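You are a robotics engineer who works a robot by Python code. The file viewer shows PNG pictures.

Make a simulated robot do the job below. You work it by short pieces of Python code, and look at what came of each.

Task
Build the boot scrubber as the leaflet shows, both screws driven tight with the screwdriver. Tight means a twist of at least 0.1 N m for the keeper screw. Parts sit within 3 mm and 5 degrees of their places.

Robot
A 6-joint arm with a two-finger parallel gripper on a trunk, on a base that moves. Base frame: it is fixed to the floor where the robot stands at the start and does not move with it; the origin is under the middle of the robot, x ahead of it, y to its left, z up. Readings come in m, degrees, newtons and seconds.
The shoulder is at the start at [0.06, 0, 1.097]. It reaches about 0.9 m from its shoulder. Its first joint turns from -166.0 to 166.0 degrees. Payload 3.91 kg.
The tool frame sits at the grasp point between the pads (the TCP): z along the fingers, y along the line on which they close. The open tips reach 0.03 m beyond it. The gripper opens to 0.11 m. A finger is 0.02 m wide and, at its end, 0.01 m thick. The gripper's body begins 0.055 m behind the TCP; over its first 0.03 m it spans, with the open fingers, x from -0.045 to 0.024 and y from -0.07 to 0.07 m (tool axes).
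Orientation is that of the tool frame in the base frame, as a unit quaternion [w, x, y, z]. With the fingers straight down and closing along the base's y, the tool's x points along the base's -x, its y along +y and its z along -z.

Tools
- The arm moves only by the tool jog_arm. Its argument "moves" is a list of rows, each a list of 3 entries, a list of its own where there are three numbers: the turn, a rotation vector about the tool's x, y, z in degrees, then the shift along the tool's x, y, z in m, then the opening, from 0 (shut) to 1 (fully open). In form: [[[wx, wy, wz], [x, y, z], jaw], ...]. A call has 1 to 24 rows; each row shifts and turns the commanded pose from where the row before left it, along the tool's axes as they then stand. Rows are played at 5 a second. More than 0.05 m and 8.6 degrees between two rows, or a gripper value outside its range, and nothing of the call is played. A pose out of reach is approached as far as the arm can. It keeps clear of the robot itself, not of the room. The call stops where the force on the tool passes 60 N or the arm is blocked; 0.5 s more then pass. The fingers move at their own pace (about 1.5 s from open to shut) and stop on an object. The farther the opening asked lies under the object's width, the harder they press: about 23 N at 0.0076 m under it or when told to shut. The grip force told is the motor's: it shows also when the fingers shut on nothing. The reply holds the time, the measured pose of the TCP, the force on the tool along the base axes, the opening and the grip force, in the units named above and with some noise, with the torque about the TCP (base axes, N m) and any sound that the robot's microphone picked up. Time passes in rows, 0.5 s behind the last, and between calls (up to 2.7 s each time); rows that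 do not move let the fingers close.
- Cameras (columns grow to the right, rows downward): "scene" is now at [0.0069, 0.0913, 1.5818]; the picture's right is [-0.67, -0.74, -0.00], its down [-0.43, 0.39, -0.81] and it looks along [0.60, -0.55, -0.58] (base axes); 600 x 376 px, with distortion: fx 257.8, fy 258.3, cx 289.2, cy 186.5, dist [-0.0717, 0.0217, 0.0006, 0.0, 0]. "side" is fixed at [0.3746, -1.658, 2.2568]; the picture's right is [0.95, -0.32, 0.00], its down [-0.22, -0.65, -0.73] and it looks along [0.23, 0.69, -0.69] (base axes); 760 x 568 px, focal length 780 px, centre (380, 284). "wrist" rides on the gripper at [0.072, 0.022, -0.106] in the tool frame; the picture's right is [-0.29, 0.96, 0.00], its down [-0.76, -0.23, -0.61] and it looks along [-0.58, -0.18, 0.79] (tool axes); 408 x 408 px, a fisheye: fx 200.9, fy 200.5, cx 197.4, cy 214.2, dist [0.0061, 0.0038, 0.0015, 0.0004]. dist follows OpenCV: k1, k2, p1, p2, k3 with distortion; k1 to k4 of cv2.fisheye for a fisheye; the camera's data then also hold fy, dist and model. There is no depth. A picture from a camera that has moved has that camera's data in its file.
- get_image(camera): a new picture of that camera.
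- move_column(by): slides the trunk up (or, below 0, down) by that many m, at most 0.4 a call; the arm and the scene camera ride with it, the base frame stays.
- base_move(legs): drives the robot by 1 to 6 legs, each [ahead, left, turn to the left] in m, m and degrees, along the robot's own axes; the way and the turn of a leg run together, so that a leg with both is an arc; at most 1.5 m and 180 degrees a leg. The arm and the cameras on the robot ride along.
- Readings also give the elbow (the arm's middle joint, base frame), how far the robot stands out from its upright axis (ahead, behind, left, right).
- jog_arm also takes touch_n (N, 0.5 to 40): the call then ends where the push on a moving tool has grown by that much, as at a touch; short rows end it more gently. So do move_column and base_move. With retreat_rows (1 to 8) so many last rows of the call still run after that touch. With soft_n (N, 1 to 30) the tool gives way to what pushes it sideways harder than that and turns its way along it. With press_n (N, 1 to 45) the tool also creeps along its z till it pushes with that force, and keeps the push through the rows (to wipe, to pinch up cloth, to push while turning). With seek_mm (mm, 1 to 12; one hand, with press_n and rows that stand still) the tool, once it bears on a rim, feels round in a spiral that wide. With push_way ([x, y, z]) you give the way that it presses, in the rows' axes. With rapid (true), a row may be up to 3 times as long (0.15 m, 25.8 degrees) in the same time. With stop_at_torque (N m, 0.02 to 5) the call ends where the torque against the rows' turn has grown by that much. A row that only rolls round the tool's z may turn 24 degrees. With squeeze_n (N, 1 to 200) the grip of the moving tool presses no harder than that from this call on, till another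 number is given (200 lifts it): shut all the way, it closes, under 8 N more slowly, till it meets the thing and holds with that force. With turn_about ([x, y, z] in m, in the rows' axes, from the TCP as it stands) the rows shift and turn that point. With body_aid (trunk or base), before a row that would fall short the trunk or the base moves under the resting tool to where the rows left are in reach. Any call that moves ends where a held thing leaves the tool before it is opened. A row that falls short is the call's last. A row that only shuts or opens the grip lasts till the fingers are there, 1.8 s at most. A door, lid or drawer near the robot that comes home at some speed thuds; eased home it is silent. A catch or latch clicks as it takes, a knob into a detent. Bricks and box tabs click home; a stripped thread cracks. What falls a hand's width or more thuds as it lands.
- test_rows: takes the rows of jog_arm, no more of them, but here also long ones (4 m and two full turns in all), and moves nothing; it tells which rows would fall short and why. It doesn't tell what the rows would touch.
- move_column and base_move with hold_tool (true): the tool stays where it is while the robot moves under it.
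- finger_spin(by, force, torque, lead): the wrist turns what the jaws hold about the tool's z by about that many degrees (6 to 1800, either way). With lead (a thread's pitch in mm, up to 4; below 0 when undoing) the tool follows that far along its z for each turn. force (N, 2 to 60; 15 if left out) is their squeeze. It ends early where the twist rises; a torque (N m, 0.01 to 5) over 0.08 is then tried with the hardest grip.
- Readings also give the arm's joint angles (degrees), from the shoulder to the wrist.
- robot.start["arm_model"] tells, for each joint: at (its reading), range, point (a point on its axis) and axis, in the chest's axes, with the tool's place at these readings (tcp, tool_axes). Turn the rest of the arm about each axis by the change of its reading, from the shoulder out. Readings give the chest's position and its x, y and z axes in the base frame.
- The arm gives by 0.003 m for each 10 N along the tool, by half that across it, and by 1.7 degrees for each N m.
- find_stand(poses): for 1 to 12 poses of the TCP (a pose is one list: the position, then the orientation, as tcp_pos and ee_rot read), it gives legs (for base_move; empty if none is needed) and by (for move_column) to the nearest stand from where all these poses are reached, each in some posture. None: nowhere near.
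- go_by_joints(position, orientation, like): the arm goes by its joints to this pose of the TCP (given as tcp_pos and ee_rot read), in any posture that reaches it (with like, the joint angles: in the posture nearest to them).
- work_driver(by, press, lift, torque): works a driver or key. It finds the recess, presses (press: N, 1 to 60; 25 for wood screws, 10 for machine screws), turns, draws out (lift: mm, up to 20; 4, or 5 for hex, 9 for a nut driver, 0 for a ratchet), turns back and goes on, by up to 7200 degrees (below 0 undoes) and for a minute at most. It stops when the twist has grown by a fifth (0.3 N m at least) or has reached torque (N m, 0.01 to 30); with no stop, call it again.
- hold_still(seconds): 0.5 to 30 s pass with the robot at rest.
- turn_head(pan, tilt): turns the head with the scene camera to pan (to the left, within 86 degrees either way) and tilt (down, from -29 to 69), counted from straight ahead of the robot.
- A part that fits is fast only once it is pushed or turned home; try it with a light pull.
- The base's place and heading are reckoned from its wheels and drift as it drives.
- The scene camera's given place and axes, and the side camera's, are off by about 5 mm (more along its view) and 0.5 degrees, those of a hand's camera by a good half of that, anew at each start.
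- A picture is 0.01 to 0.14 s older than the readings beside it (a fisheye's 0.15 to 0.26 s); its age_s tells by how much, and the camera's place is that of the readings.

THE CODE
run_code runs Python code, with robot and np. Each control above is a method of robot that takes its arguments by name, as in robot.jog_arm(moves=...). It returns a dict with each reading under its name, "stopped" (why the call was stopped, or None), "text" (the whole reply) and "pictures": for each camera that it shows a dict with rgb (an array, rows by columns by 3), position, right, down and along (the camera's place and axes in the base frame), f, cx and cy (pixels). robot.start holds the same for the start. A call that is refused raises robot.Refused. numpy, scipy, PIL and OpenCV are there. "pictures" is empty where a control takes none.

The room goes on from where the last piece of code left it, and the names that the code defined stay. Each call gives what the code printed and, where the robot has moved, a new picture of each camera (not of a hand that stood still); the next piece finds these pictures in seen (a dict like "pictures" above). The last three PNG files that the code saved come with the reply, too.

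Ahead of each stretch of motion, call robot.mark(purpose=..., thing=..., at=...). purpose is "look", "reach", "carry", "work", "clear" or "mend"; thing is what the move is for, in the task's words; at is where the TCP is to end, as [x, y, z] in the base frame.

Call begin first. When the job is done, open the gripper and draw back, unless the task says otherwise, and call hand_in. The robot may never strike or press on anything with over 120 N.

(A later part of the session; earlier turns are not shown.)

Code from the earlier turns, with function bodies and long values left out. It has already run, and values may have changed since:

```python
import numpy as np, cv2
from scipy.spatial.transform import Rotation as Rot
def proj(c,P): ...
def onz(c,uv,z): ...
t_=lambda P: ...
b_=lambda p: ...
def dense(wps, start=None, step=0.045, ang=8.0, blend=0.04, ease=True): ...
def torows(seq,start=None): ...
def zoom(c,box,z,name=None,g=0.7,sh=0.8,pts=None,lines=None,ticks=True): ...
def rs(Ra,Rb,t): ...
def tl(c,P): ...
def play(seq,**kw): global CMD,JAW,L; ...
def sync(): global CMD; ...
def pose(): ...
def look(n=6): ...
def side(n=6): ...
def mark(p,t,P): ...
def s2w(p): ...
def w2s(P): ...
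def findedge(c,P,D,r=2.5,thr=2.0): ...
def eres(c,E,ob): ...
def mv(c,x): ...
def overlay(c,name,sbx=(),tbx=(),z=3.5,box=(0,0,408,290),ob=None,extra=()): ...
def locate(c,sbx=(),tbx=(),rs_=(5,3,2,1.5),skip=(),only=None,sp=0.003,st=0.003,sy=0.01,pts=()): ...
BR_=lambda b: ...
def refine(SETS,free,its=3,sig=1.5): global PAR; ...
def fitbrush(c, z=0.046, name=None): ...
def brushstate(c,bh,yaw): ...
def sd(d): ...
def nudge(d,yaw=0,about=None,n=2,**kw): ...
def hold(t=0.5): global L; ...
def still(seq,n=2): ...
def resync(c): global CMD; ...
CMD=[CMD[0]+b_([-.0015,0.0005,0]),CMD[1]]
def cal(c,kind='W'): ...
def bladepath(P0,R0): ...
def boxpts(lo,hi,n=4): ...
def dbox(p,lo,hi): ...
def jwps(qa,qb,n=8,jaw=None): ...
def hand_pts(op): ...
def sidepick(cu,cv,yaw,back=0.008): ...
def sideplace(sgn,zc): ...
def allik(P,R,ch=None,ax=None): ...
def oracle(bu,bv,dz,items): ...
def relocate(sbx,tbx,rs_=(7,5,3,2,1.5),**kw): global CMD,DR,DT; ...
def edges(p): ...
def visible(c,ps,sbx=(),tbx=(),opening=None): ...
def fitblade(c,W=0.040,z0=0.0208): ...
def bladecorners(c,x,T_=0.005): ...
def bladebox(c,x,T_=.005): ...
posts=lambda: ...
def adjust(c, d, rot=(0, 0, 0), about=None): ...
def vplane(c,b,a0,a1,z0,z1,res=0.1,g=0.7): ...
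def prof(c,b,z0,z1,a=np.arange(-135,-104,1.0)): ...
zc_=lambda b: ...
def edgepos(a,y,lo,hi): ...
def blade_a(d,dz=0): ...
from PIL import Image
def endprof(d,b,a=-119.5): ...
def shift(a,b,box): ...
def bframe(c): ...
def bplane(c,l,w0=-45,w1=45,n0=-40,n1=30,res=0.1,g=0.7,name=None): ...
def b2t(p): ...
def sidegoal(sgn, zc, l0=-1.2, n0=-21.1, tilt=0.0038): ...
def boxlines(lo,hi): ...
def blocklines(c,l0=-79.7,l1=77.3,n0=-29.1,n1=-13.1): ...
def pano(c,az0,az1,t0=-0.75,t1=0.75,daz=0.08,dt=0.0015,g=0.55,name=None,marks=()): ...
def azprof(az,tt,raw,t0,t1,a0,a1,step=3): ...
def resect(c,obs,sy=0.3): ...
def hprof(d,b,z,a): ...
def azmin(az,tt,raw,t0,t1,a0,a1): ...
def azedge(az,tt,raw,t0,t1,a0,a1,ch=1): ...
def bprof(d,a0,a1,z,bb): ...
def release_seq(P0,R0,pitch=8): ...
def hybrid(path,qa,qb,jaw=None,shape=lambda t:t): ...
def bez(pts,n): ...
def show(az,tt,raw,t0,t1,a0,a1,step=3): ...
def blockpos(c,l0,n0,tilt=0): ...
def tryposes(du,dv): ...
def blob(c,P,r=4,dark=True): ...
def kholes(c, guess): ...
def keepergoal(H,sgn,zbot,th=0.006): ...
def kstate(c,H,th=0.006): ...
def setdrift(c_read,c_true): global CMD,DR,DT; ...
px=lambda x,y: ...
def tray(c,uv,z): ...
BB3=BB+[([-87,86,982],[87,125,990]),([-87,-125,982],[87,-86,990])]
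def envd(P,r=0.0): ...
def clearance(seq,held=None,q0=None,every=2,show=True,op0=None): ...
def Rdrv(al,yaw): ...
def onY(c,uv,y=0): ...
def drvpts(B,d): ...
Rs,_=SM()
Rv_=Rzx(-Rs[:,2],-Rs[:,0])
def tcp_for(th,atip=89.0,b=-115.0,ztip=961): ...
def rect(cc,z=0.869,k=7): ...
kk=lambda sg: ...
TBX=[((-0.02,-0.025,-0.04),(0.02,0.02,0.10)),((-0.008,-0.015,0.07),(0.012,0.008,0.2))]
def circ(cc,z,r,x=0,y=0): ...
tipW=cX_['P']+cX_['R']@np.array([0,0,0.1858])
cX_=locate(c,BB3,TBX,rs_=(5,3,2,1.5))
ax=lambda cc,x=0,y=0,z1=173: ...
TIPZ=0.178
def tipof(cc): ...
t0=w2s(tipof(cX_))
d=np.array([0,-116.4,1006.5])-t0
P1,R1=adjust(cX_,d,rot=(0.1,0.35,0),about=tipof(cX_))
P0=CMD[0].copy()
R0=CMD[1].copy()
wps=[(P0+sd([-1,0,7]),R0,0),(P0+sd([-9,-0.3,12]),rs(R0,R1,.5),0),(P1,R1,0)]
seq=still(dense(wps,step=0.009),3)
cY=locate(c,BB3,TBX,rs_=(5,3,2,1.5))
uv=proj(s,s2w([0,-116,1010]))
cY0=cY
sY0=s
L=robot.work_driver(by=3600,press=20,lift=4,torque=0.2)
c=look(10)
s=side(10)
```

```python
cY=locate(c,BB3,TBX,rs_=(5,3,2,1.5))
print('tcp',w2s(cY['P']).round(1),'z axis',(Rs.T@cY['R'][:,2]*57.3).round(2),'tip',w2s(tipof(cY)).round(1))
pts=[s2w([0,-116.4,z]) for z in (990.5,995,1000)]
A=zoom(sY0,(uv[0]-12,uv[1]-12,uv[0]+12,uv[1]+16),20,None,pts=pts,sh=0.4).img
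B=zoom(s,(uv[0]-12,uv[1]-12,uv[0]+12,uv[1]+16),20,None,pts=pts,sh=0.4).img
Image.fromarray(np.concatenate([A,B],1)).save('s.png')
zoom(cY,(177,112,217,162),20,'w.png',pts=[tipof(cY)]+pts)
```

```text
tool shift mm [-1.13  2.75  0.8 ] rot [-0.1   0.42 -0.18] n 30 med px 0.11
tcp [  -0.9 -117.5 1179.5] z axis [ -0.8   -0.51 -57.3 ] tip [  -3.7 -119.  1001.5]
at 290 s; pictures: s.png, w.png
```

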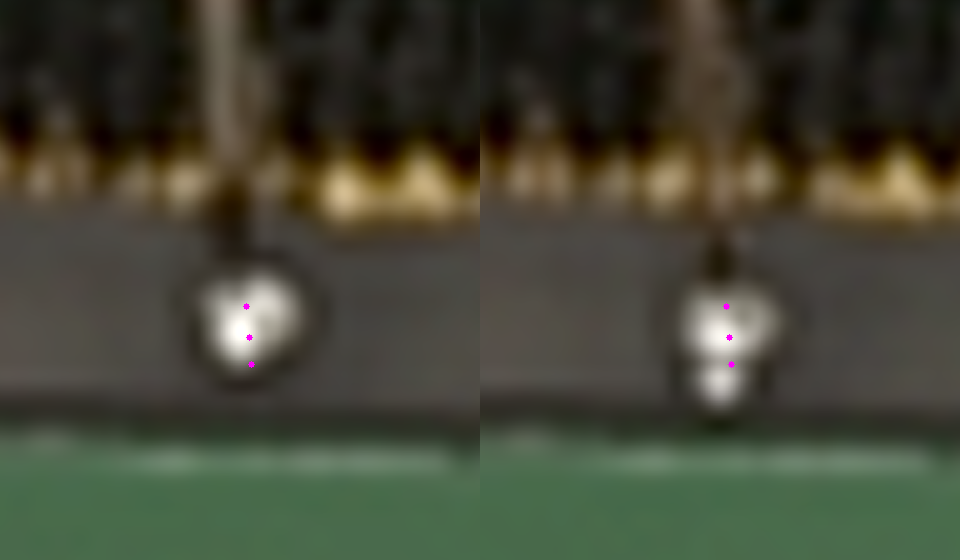

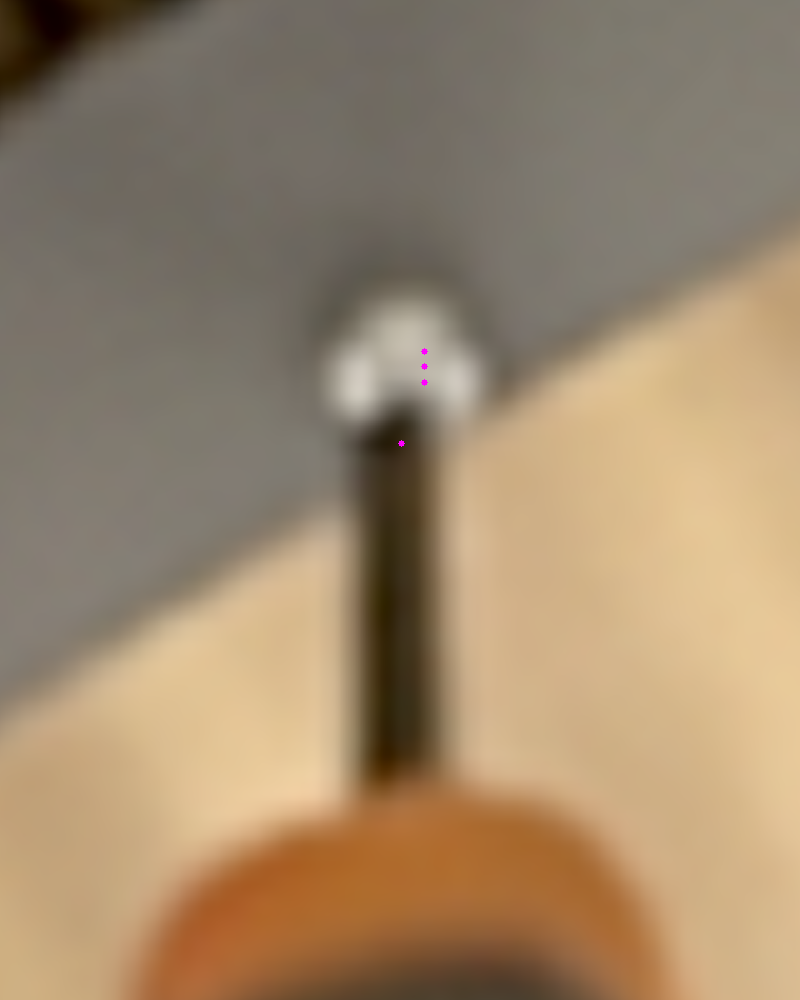

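```python
sync()
P1=CMD[0]+CMD[1]@np.array([0.0022,0.0003,0])
play(still([(P1,CMD[1],0)],2))
c=look(10); s=side(10)
zoom(c,(177,112,217,162),20,'w.png')
zoom(s,(uv[0]-12,uv[1]-12,uv[0]+12,uv[1]+16),20,'s.png',pts=pts,sh=0.4)
```

```text
t 290.4 tcp(T) [0.6906 0.0853 1.1789] err mm [-0.6  1.6  0.4] deg [0.  0.  0.1] F(T) [ 1.  -0.4 -1.1] Tq [ 0.   -0.01 -0.02] open 0.0317 22.2 q [1.5, -1.5, 0.0, 108.3, -0.3, 73.7, 126.5] chest z 1.1462
   mean F(T) [-0.1   0.58 -1.23]
at 290 s; pictures: scene, wrist, side, w.png, s.png
```

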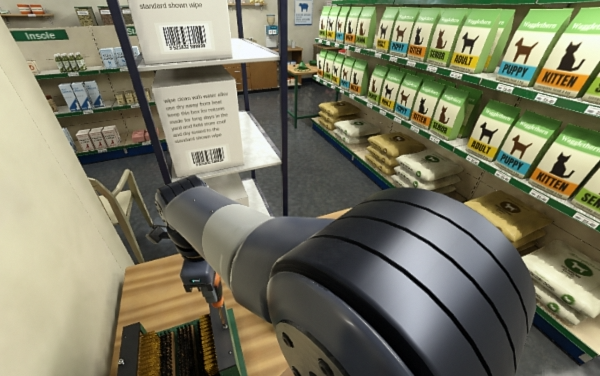

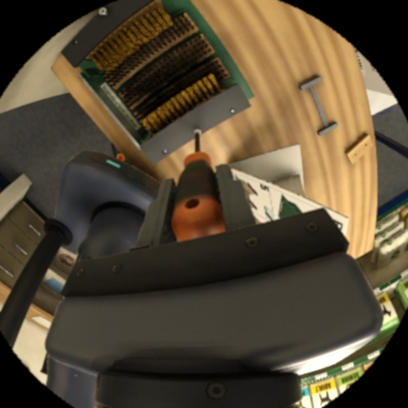

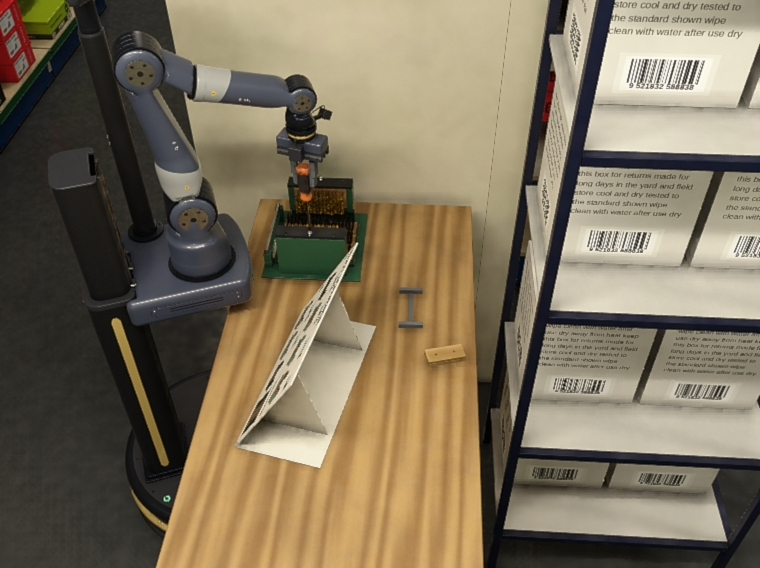

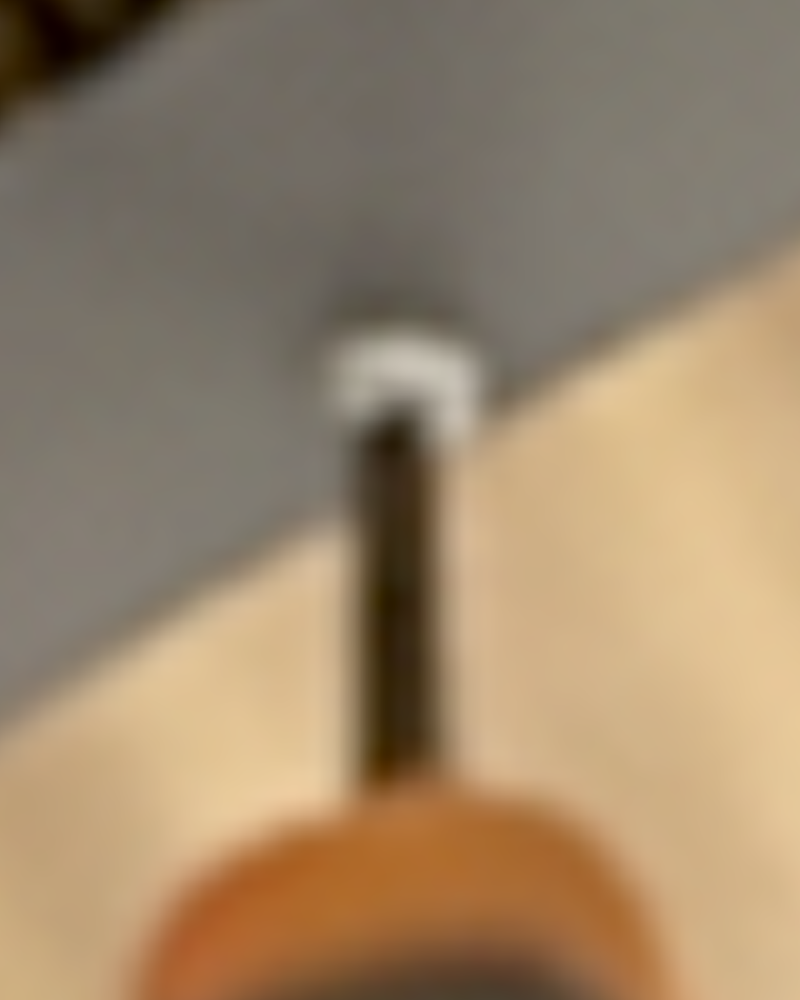

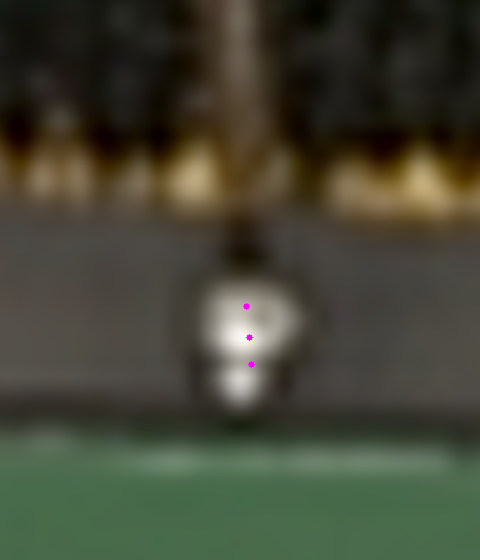

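```python
sY1=s
L=robot.work_driver(by=3600,press=20,lift=4,torque=0.2)
sync(); print(L['text'])
c=look(10); s=side(10)
zoom(c,(167,107,227,172),14,'w.png')
Image.fromarray(np.concatenate([zoom(x,(uv[0]-12,uv[1]-12,uv[0]+12,uv[1]+16),16,None,pts=pts,sh=0.4).img for x in (sY0,sY1,s)],1)).save('s.png')
```

```text
time_s: 343.5
tcp_pos: [0.6686, -0.1798, 1.1765]
ee_rot: [0.0, 0.939, 0.345, -0.006]
contact_force: [-0.3, 0.5, -0.7]
wrist_torque: [-0.03, 0.01, 0.0]
opening: 0.0317
gripper_force: 22.6
joint angles: [1.7, -1.6, 0.0, 108.7, -0.4, 73.6, 137.9]
elbow: [0.3593, -0.1689, 1.5098]
trunk travel left (down, up): [-0.587, 0.003]
robot x, y, heading: [0.3356, -0.1699, -0.2]
stands out: [0.425, 0.296, 0.296, 0.296]
chest position: [0.3368, -0.1689, 1.1462]
chest axes: [[1.0, -0.0027, -0.0001], [0.0027, 1.0, -0.0004], [0.0001, 0.0004, 1.0]]
head pan, tilt: [-42.4, 35.7]
turned: 483.0
at 344 s; pictures: scene, wrist, side, w.png, s.png
```

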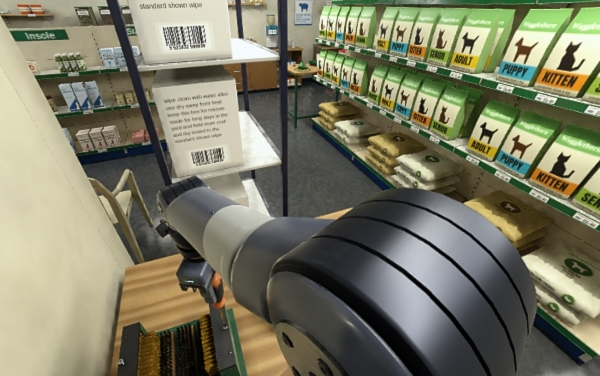

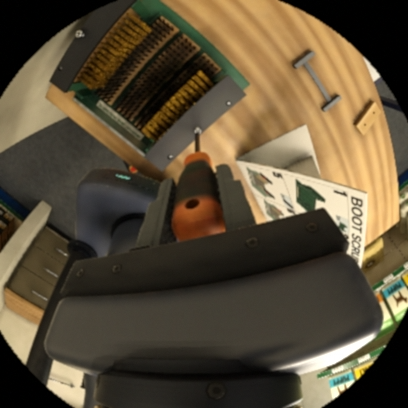

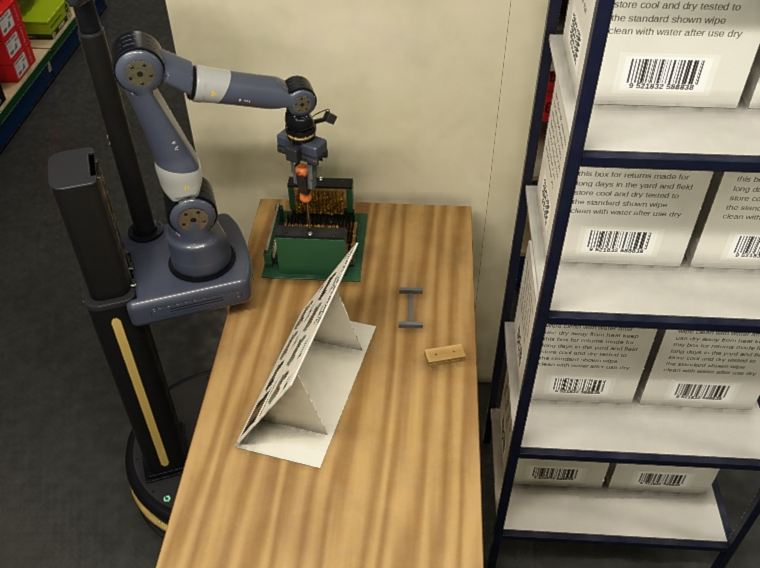

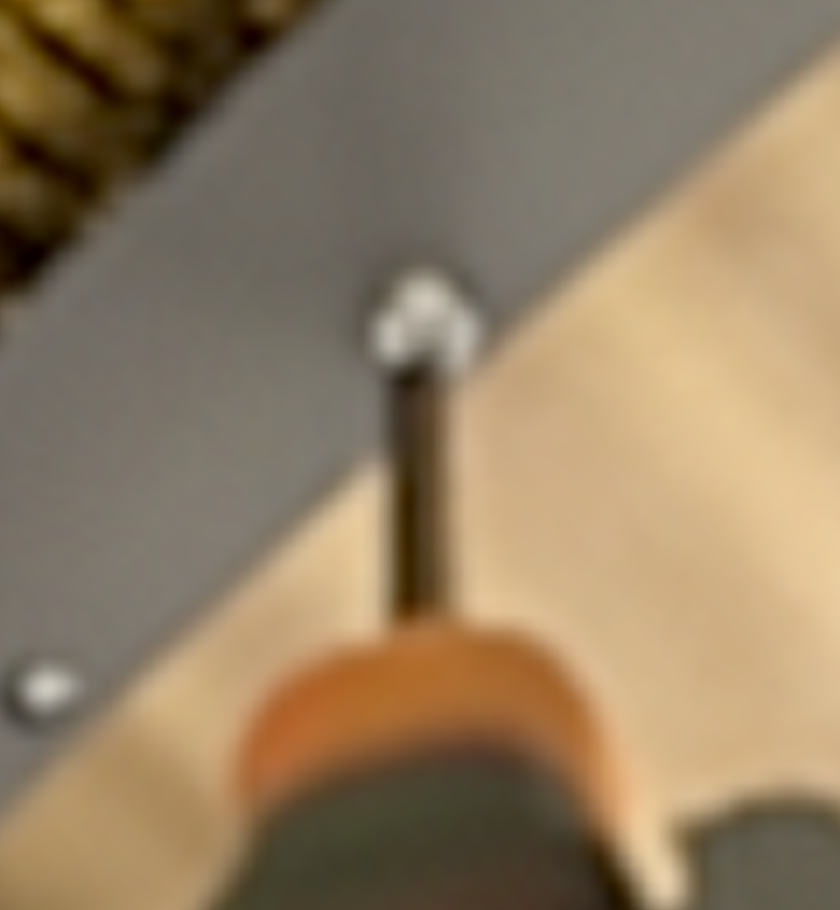

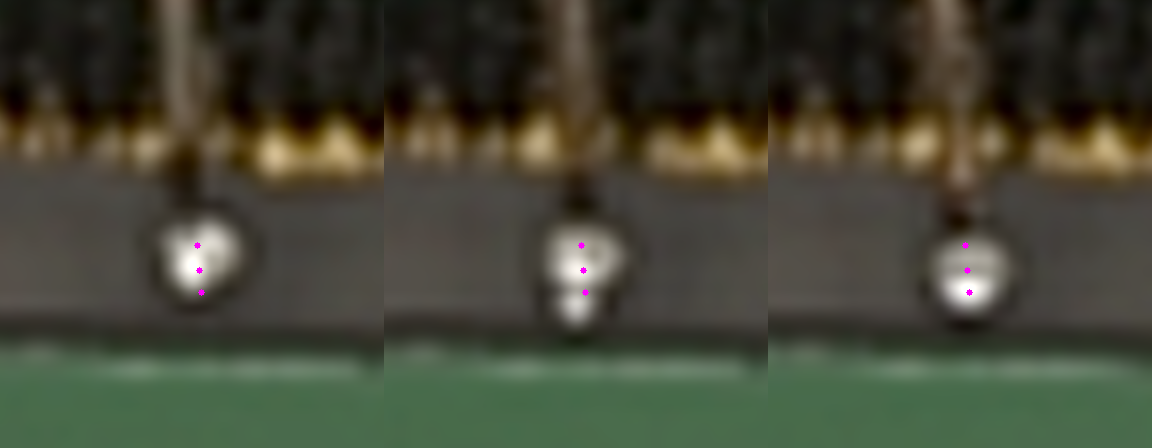

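```python
print({k:v for k,v in L.items() if k not in('pictures','text')})
```

```text
{'stopped': None, 'time_s': 343.5, 'tcp_pos': [0.6686, -0.1798, 1.1765], 'ee_rot': [0.0, 0.939, 0.345, -0.006], 'contact_force': [-0.3, 0.5, -0.7], 'wrist_torque': [-0.03, 0.01, 0.0], 'opening': 0.0317, 'gripper_force': 22.6, 'joint angles': [1.7, -1.6, 0.0, 108.7, -0.4, 73.6, 137.9], 'elbow': [0.3593, -0.1689, 1.5098], 'trunk travel left (down, up)': [-0.587, 0.003], 'robot x, y, heading': [0.3356, -0.1699, -0.2], 'stands out': [0.425, 0.296, 0.296, 0.296], 'chest position': [0.3368, -0.1689, 1.1462], 'chest axes': [[1.0, -0.0027, -0.0001], [0.0027, 1.0, -0.0004], [0.0001, 0.0004, 1.0]], 'head pan, tilt': [-42.4, 35.7], 'turned': 483.0}
at 344 s; pictures: none, as the robot has not moved
```

```python
hold(0.5)
c=look(10); s=side(10)
cY=locate(c,BB3,TBX,rs_=(5,3,2,1.5),pts=[])
print('tcp',w2s(cY['P']).round(1),'z axis',(Rs.T@cY['R'][:,2]*57.3).round(2),'tip',w2s(tipof(cY)).round(1), 'read tip',w2s(tipof(c)).round(1))
zoom(cY,(177,112,217,162),20,'w.png',pts=[tipof(cY)]+pts)
zoom(s,(uv[0]-16,uv[1]-32,uv[0]+16,uv[1]+12),20,'s.png',pts=pts,sh=0.4)
```

```text
t 344.0 tcp(T) [0.6917 0.0835 1.1764] err mm [-0.2  0.1 -0.1] deg [0. 0. 0.] F(T) [ 0.2 -0.7 -0.5] Tq [ 0.    0.   -0.01] open 0.0317 22.3 q [1.7, -1.6, 0.0, 108.7, -0.4, 73.5, 137.9] chest z 1.1462
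   mean F(T) [-0.28  0.05 -0.97]
tool shift mm [-1.27  0.2  -1.6 ] rot [-0.14  0.17 -0.12] n 34 med px 0.06
tcp [  -1.6 -118.  1174.8] z axis [ -0.71  -0.53 -57.29] tip [  -4.  -119.6  996.8] read tip [  -2.2 -119.3  998.4]
at 344 s; pictures: scene, wrist, side, w.png, s.png
```

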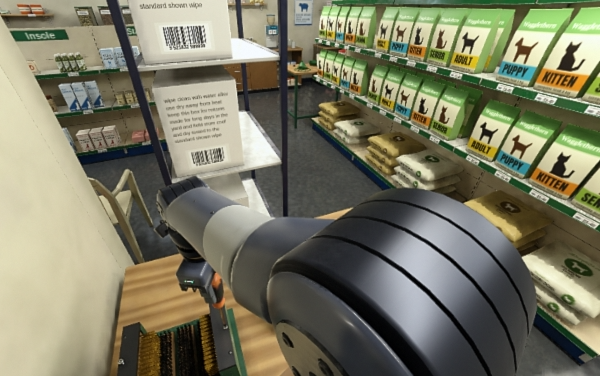

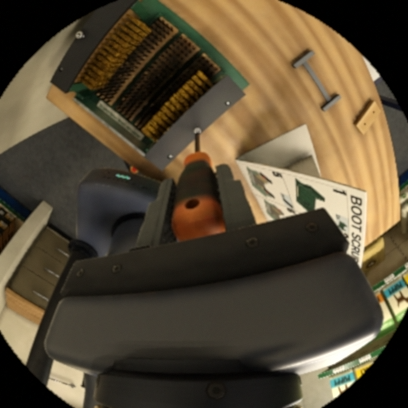

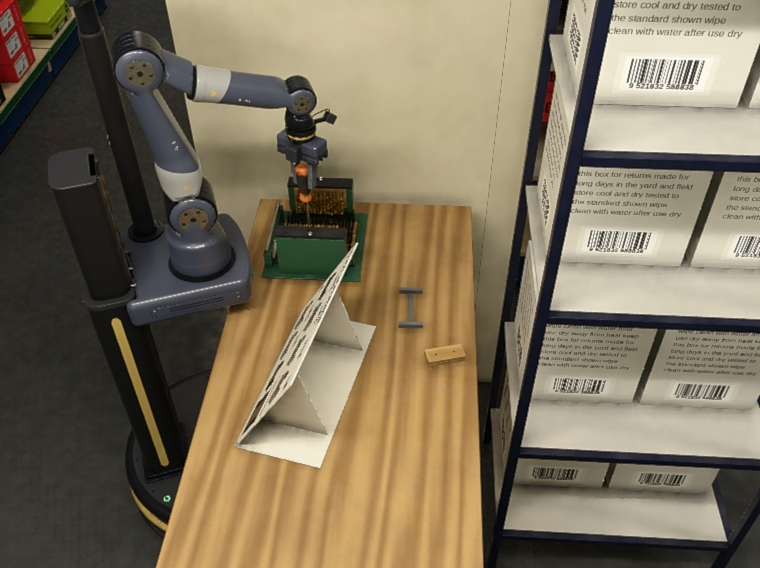

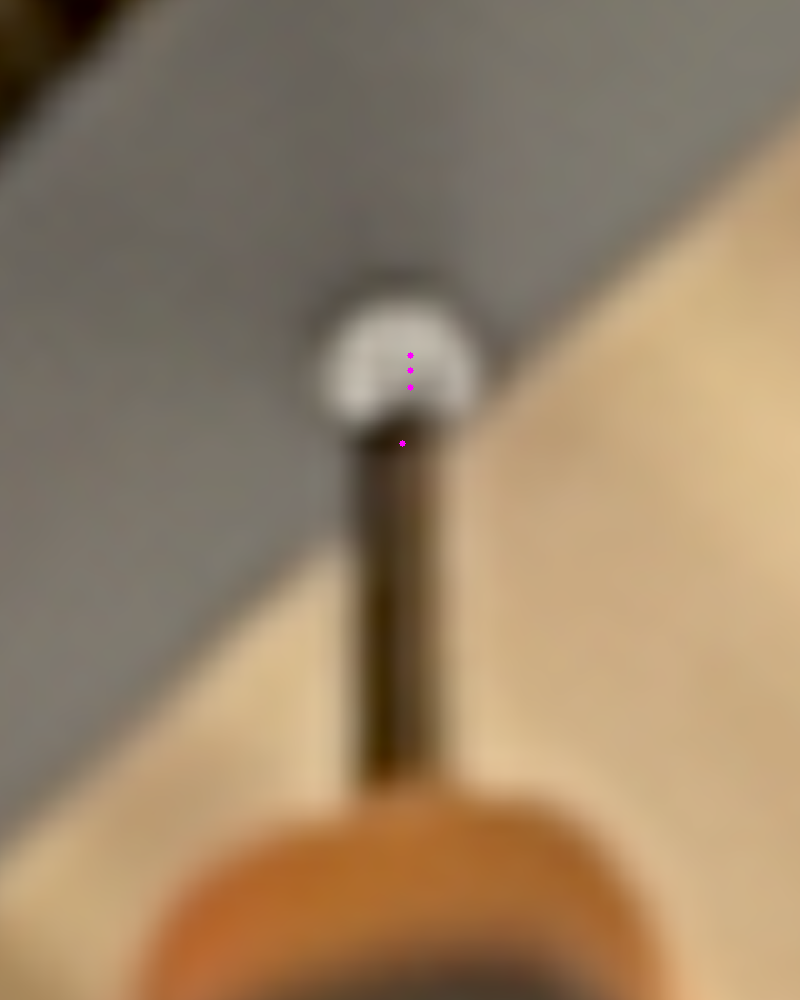

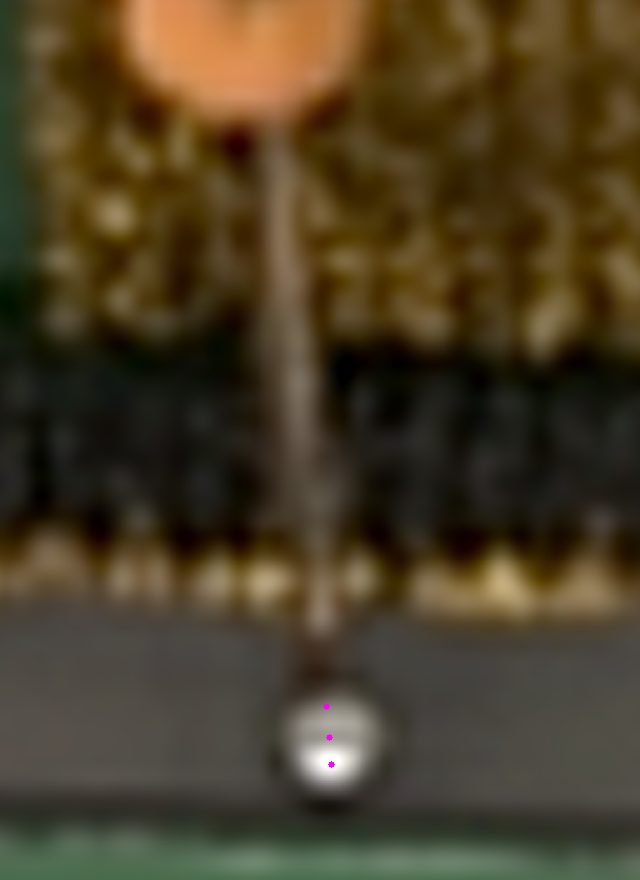

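```python
sY2=s
L=robot.work_driver(by=3600,press=20,lift=4,torque=0.2)
sync(); print(L['text']); print(L['stopped'])
c=look(10); s=side(10)
zoom(c,(167,107,227,172),14,'w.png')
Image.fromarray(np.concatenate([zoom(x,(uv[0]-12,uv[1]-22,uv[0]+12,uv[1]+12),16,None,pts=pts,sh=0.4).img for x in (sY1,sY2,s)],1)).save('s.png')
```

```text
time_s: 365.3
tcp_pos: [0.6679, -0.1796, 1.1695]
ee_rot: [0.003, 0.83, 0.558, -0.006]
contact_force: [-0.3, 0.7, -0.3]
wrist_torque: [0.03, 0.06, 0.01]
opening: 0.0317
gripper_force: 22.4
joint angles: [1.6, -1.0, 0.0, 109.5, -0.8, 71.9, 110.7]
elbow: [0.362, -0.1706, 1.5083]
trunk travel left (down, up): [-0.587, 0.003]
robot x, y, heading: [0.3356, -0.1699, -0.2]
stands out: [0.404, 0.296, 0.296, 0.296]
chest position: [0.3368, -0.1689, 1.146]
chest axes: [[1.0, -0.0027, 0.0], [0.0027, 1.0, -0.0004], [0.0, 0.0004, 1.0]]
head pan, tilt: [-42.4, 35.7]
turned: 417.0
stopped: the twist has grown
the twist has grown
at 365 s; pictures: scene, wrist, side, w.png, s.png
```

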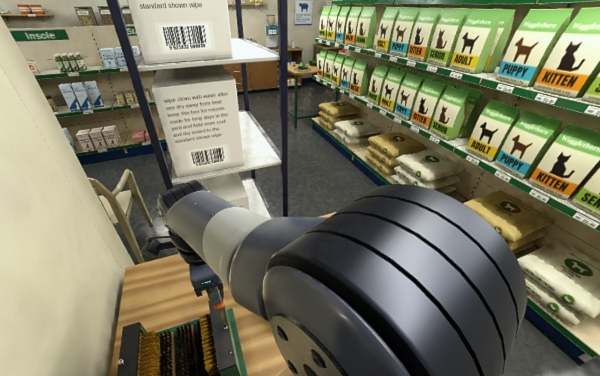

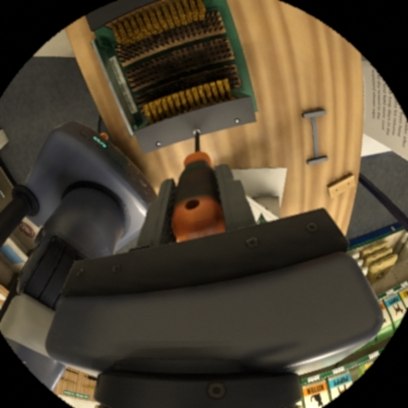

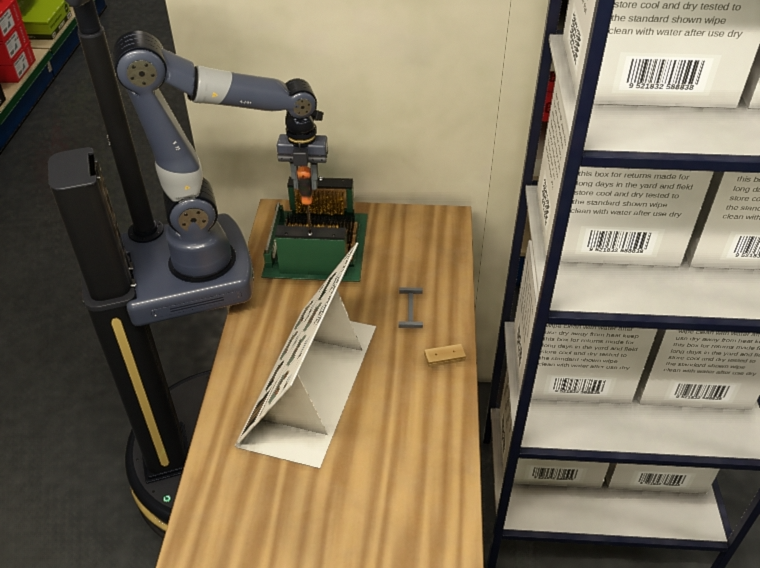

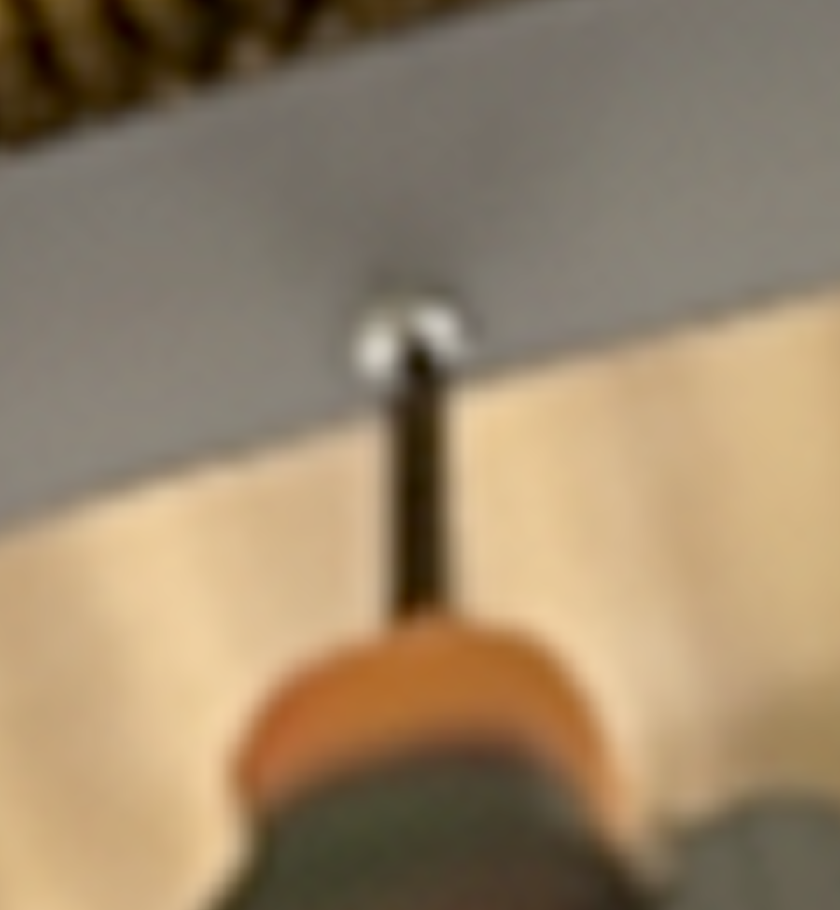

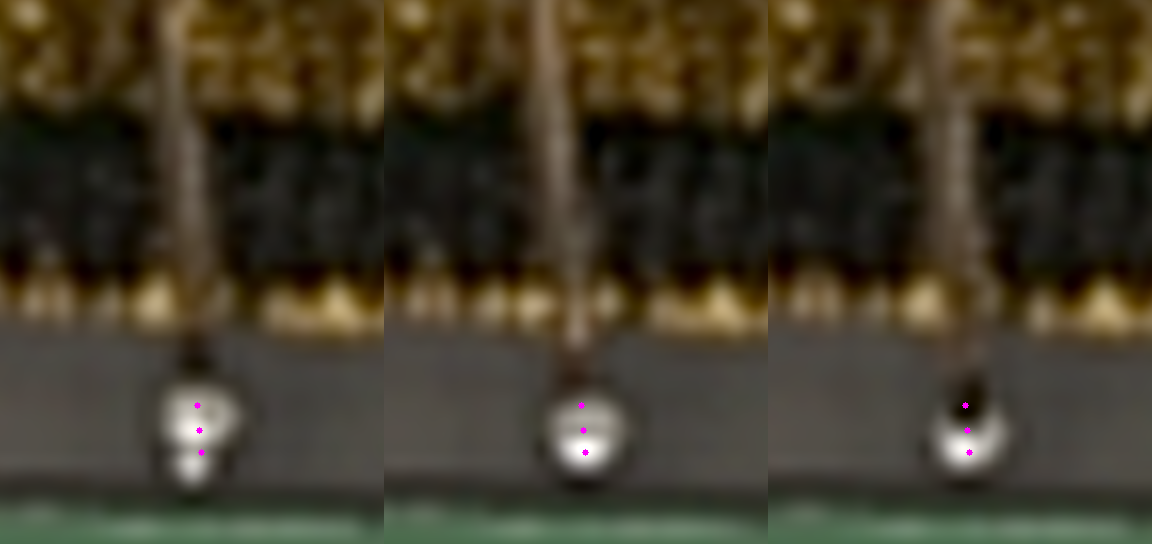

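```python
mark('work','right keeper screw: check that it holds 0.1 N m',CMD[0])
Pb,Rb=pose()
rows=[[[0,0,0],[0,0,0],0]]*4+[[[0,0,1.2],[0,0,0],0]]*18
L=robot.jog_arm(moves=rows,press_n=16,stop_at_torque=0.16)
sync(); print(L['text'])
Pa,Ra=pose(); print('turned',np.degrees(Rot.from_matrix(Rb.T@Ra).as_rotvec()).round(2),'dz',(Pa-Pb)*1e3)
```

```text
time_s: 368.4
tcp_pos: [0.6688, -0.1801, 1.1699]
ee_rot: [0.001, 0.861, 0.508, -0.008]
contact_force: [-0.6, 0.3, 0.7]
wrist_torque: [0.04, 0.1, 0.08]
opening: 0.0317
gripper_force: 22.1
joint angles: [1.7, -0.6, 0.0, 109.1, -0.6, 72.2, 117.2]
elbow: [0.363, -0.1721, 1.5076]
joints allow a turn about the tool's z of: [50.0, -290.0]
trunk travel left (down, up): [-0.587, 0.003]
robot x, y, heading: [0.3357, -0.1699, -0.2]
stands out: [0.413, 0.296, 0.296, 0.296]
chest position: [0.3368, -0.1689, 1.146]
chest axes: [[1.0, -0.0027, 0.0], [0.0027, 1.0, -0.0004], [0.0, 0.0004, 1.0]]
head pan, tilt: [-42.4, 35.7]
stopped in row 11: the torque grew by the amount asked; the commanded pose is now the measured one
turned [ 0.36 -0.06  6.74] dz [ 0.8979 -0.5038  0.4   ]
at 368 s; pictures: scene, wrist, side
```

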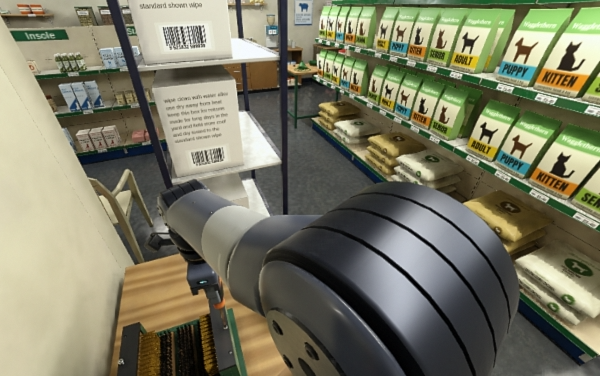

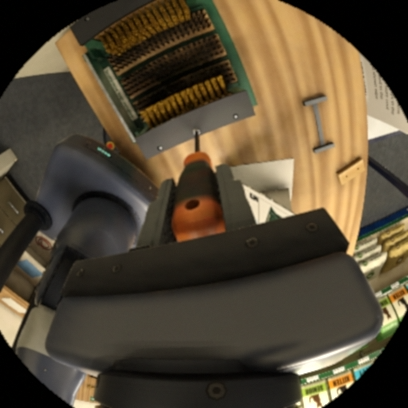

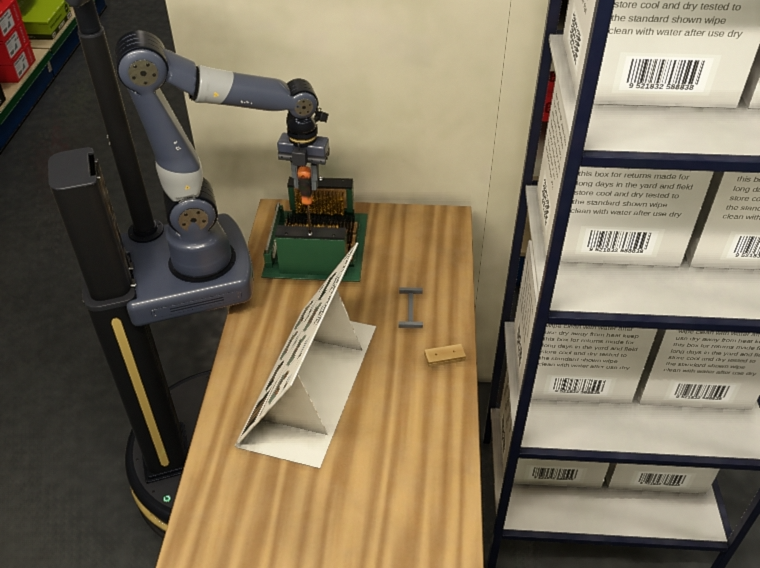

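```python
c=look(12); cE=c
f=zoom(c,(185,120,209,148),30,'w.png',sh=0.4)
for nm,cc in (('cY0',cY0),):
    for px in ((331,110),(331,150),(329,195)):
        print(t_(onz(cc,np.array(px),0.853)).round(3))
zoom(cY0,(280,40,380,230),5,'h.png')
```

```text
[0.738 0.406 0.853]
[0.845 0.403 0.853]
[0.991 0.405 0.853]
at 368 s; pictures: w.png, h.png
```

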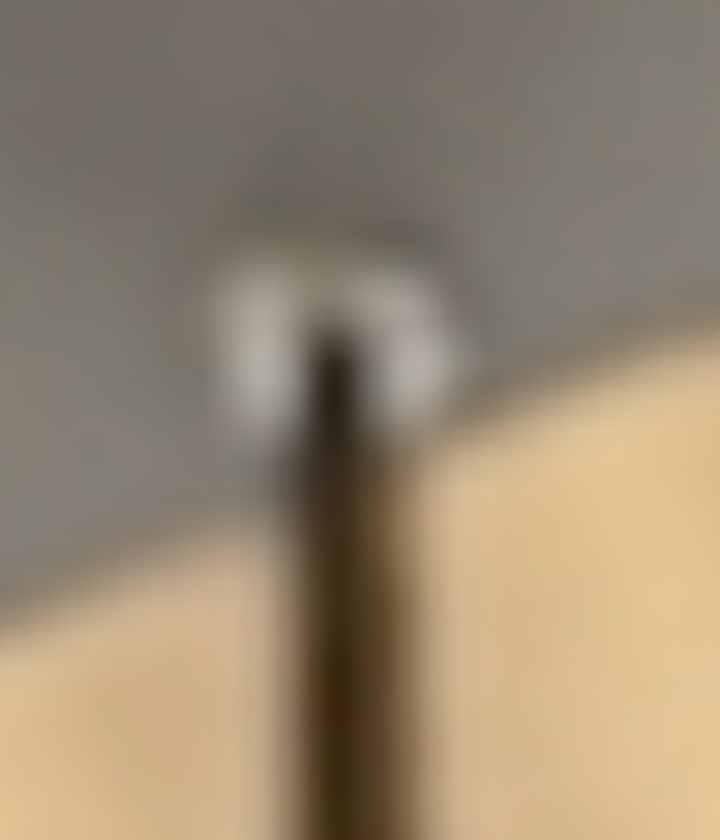

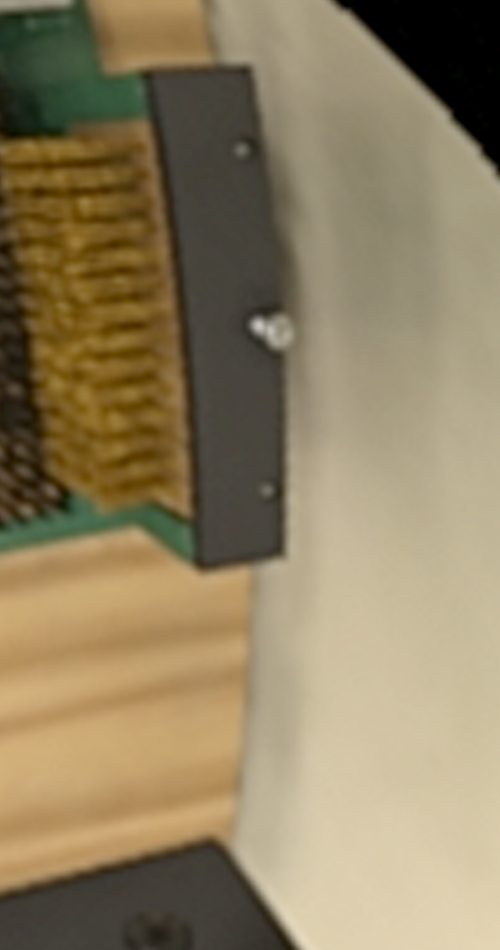

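```python
f=zoom(cY,(0,50,100,150),8,'h.png',lines=[[b_([u,0.455,0]) for u in (-0.8,0.9)]])
print(tray(cE,(185+333/30,120+352/30),0.176))
for px in ((5,119),(25,108),(45,97)): print(t_(onz(cY,np.array(px),0.0)).round(3))
```

```text
[  4.3951  -0.411  176.    ]
[-0.382  1.253  0.   ]
[-0.166  1.071  0.   ]
[0.017 0.929 0.   ]
at 368 s; pictures: h.png
```

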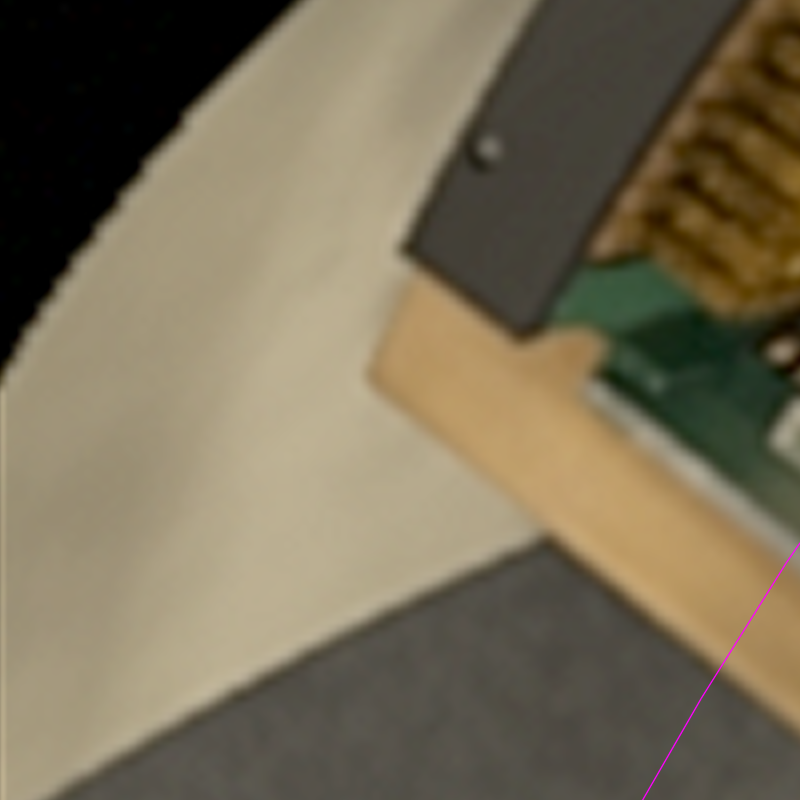

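```python
for px in ((550/8,50+542/8),(280/8,50+668/8),(50/8,50+796/8)): print('wrist',t_(onz(cY,np.array(px),0.0)).round(3))
s=side(6)
ln=[[b_([u,0.455,0]) for u in (-0.8,2.0)]]
zoom(s,(140,0,620,460),2,'s.png',lines=ln)
```

```text
wrist [0.003 0.662 0.   ]
wrist [-0.296  0.884  0.   ]
wrist [-0.653  1.147  0.   ]
at 368 s; pictures: s.png
```

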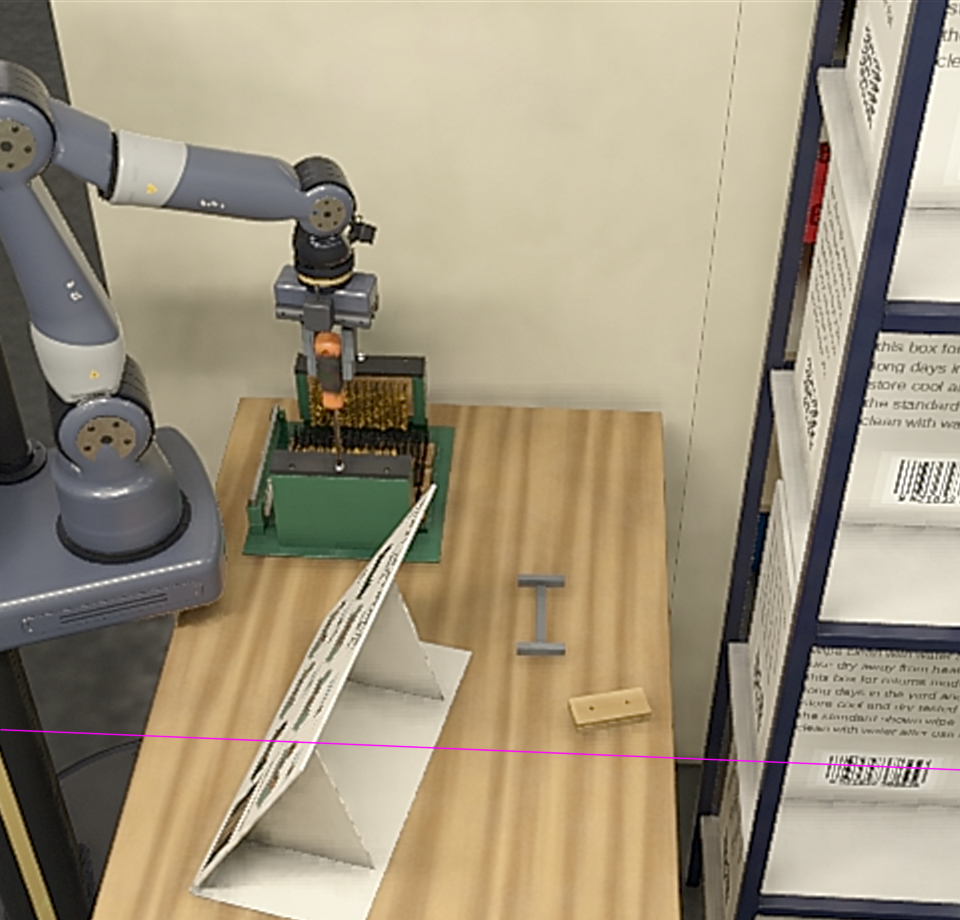

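```python
def line2(cc,px): 
    o=t_(cc['position'])[:2]; return [(o,t_(onz(cc,np.array(p),0.0))[:2]-o) for p in px]
A=line2(cY,[(550/8,50+542/8),(280/8,50+668/8)]); B=line2(s,[(140+57/2,10/2),(140+107/2,280/2)])
for (o1,d1) in A:
    for (o2,d2) in B:
        t=np.linalg.solve(np.stack([d1,-d2],1),o2-o1); print((o1+d1*t[0]).round(3))
DT2=np.array([0.0035,-0.0004,0.178])
def tipof(cc): return cc['P']+cc['R']@DT2
sync(); P0,R0=CMD[0].copy(),CMD[1].copy()
print('read tip now',w2s(tipof({'P':P0,'R':R0})).round(1))
Pend=s2w([0,116.4,1007])-Rv_@DT2
print(w2s(Pend))
wps=[(P0-R0[:,2]*0.007,R0,0),(P0+sd([0,2,20]),R0,0),(P0+sd([0,30,32]),rs(R0,Rv_,.15),0),(Pend+sd([0,-50,14]),rs(R0,Rv_,.88),0),(Pend+sd([0,-8,6]),Rv_,0),(Pend,Rv_,0)]
seq=still([wps[0]]+dense(wps[1:],start=(wps[0][0],R0,0),step=0.03,ang=8),3)
for p,r,j in seq: print(w2s(p+r@DT2).round(1))
clearance(seq,drvpts(np.array([0,0,-0.001]),np.array([0,0,1.])),op0=0.032,every=3)
print(robot.test_rows(moves=torows(seq))['text'])
```

```text
[0.328 0.432]
[0.32  0.437]
[0.326 0.437]
[0.319 0.442]
read tip now [  -1.5 -116.3  991.9]
[   3.5  116.8 1185. ]
Traceback (most recent call last):
  File "code203", line 14, in <module>
    seq=still([wps[0]]+dense(wps[1:],start=(wps[0][0],R0,0),step=0.03,ang=8),3)
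                       ~~~~~^^^^^^^^^^^^^^^^^^^^^^^^^^^^^^^^^^^^^^^^^^^^^^^^
  File "code6", line 38, in dense
    P0,R0=start if start is not None else CMD
    ^^^^^
ValueError: too many values to unpack (expected 2)
at 368 s; pictures: none, as the robot has not moved
```

```python
def cambox(cc,w=13,h=13,d0=0,d1=26):
    o=cc['position']; r_,dn,al=[np.array(cc[k]) for k in ('right','down','along')]
    cs=lambda d:[o+(r_*a*w+dn*b*h-al*d)*1e-3 for a,b in ((1,1),(1,-1),(-1,-1),(-1,1),(1,1))]
    A,B=cs(d0),cs(d1)
    return [A,B]+[[A[i],B[i]] for i in range(4)]
ims=[]
for cc,ss in ((cY0,sY0),(cY,sY2),(cE,s)):
    u0=proj(ss,cc['position'])
    ims.append(zoom(ss,(u0[0]-16,u0[1]-20,u0[0]+16,u0[1]+12),12,None,sh=0.5).img)
    ims.append(zoom(ss,(u0[0]-16,u0[1]-20,u0[0]+16,u0[1]+12),12,None,lines=cambox(cc),sh=0.5).img)
Image.fromarray(np.concatenate([np.concatenate(ims[0::2],1),np.concatenate(ims[1::2],1)],0)).save('h.png')
pp=np.concatenate([np.array(x) for x in cambox(cY0)]); q=tl(cY0,pp)*1e3; print(np.hypot(q[:,0],q[:,1]).max())
```

```text
101.80500305159967
at 368 s; pictures: h.png
```

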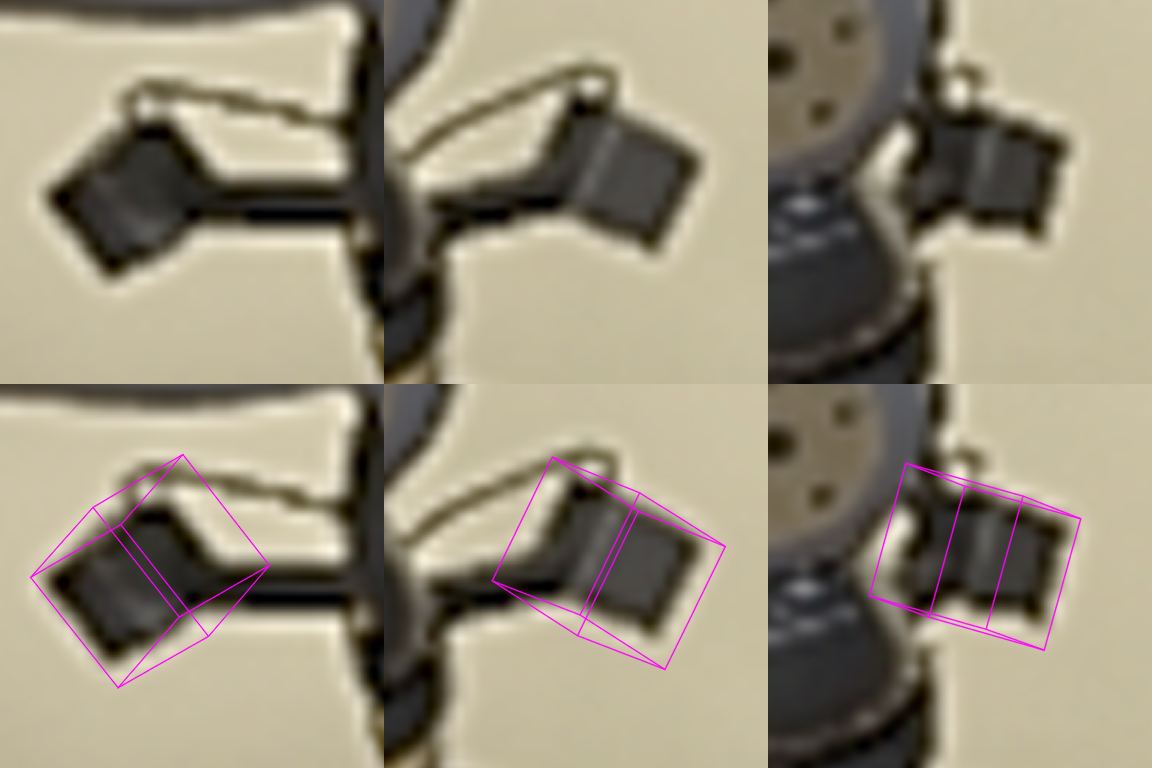

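```python
DT2=np.array([0.003,-0.0004,0.178])
Pend=s2w([0,116.4,1007])-Rv_@DT2
seq=still([wps[0]]+dense(wps[1:-1]+[(Pend,Rv_,0)],start=(wps[0][0],R0),step=0.03,ang=8),3)
for p,r,j in seq: print(w2s(p+r@DT2).round(1))
clearance(seq,drvpts(np.array([0,0,-0.001]),np.array([0,0,1.])),op0=0.032,every=3)
print(robot.test_rows(moves=torows(seq))['text'])
```

```text
[  -1.5 -116.7  998.9]
[  -1.6 -112.3 1012.3]
[  -1.7  -97.6 1019.2]
[  -1.7  -81.6 1023.1]
[  -1.5  -64.5 1023.5]
[  -1.3  -47.3 1023.1]
[  -1.1  -30.1 1022.8]
[  -0.8  -12.9 1022.5]
[  -0.5    4.2 1022.2]
[  -0.3   21.3 1021.9]
[   0.    38.5 1021.5]
[   0.3   55.6 1021. ]
[   0.5   76.6 1018.8]
[   0.5  105.1 1013.6]
[  -0.   116.4 1007. ]
[  -0.   116.4 1007. ]
[  -0.   116.4 1007. ]
[  -0.   116.4 1007. ]
0 [0.692 0.083 1.177] [  2.  -1. 108.  -1.  74. 117.] e0 {'h_scr': -1}
3 [0.692 0.118 1.201] [ -5.  -0. 103.  -0.  78. 107.] e0 {'h_scr': 31}
6 [0.694 0.17  1.201] [-13.   4.  99.  -0.  77.  91.] e0 {}
9 [0.695 0.222 1.2  ] [-20.   9.  94.  -0.  77.  74.] e0 {}
12 [0.697 0.277 1.197] [-26.  15.  88.  -0.  77.  56.] e0 {'h_scr': 28}
15 [0.696 0.317 1.185] [-30.  20.  84.   0.  76.  51.] e0 {'h_scr': 7}
17 [0.696 0.317 1.185] [-30.  20.  84.   0.  76.  51.] e0 {'h_scr': 7}
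worst {'scr': 147, 'tab': 293, 'wall': 58, 'leaf': 187, 'chest': 124, 'rest': 338, 'h_scr': -1, 'h_tab': 145, 'h_wall': 117, 'h_leaf': 159, 'h_chest': 155, 'h_rest': 260}
every row is in reach
at 368 s; pictures: scene, wrist, side
```

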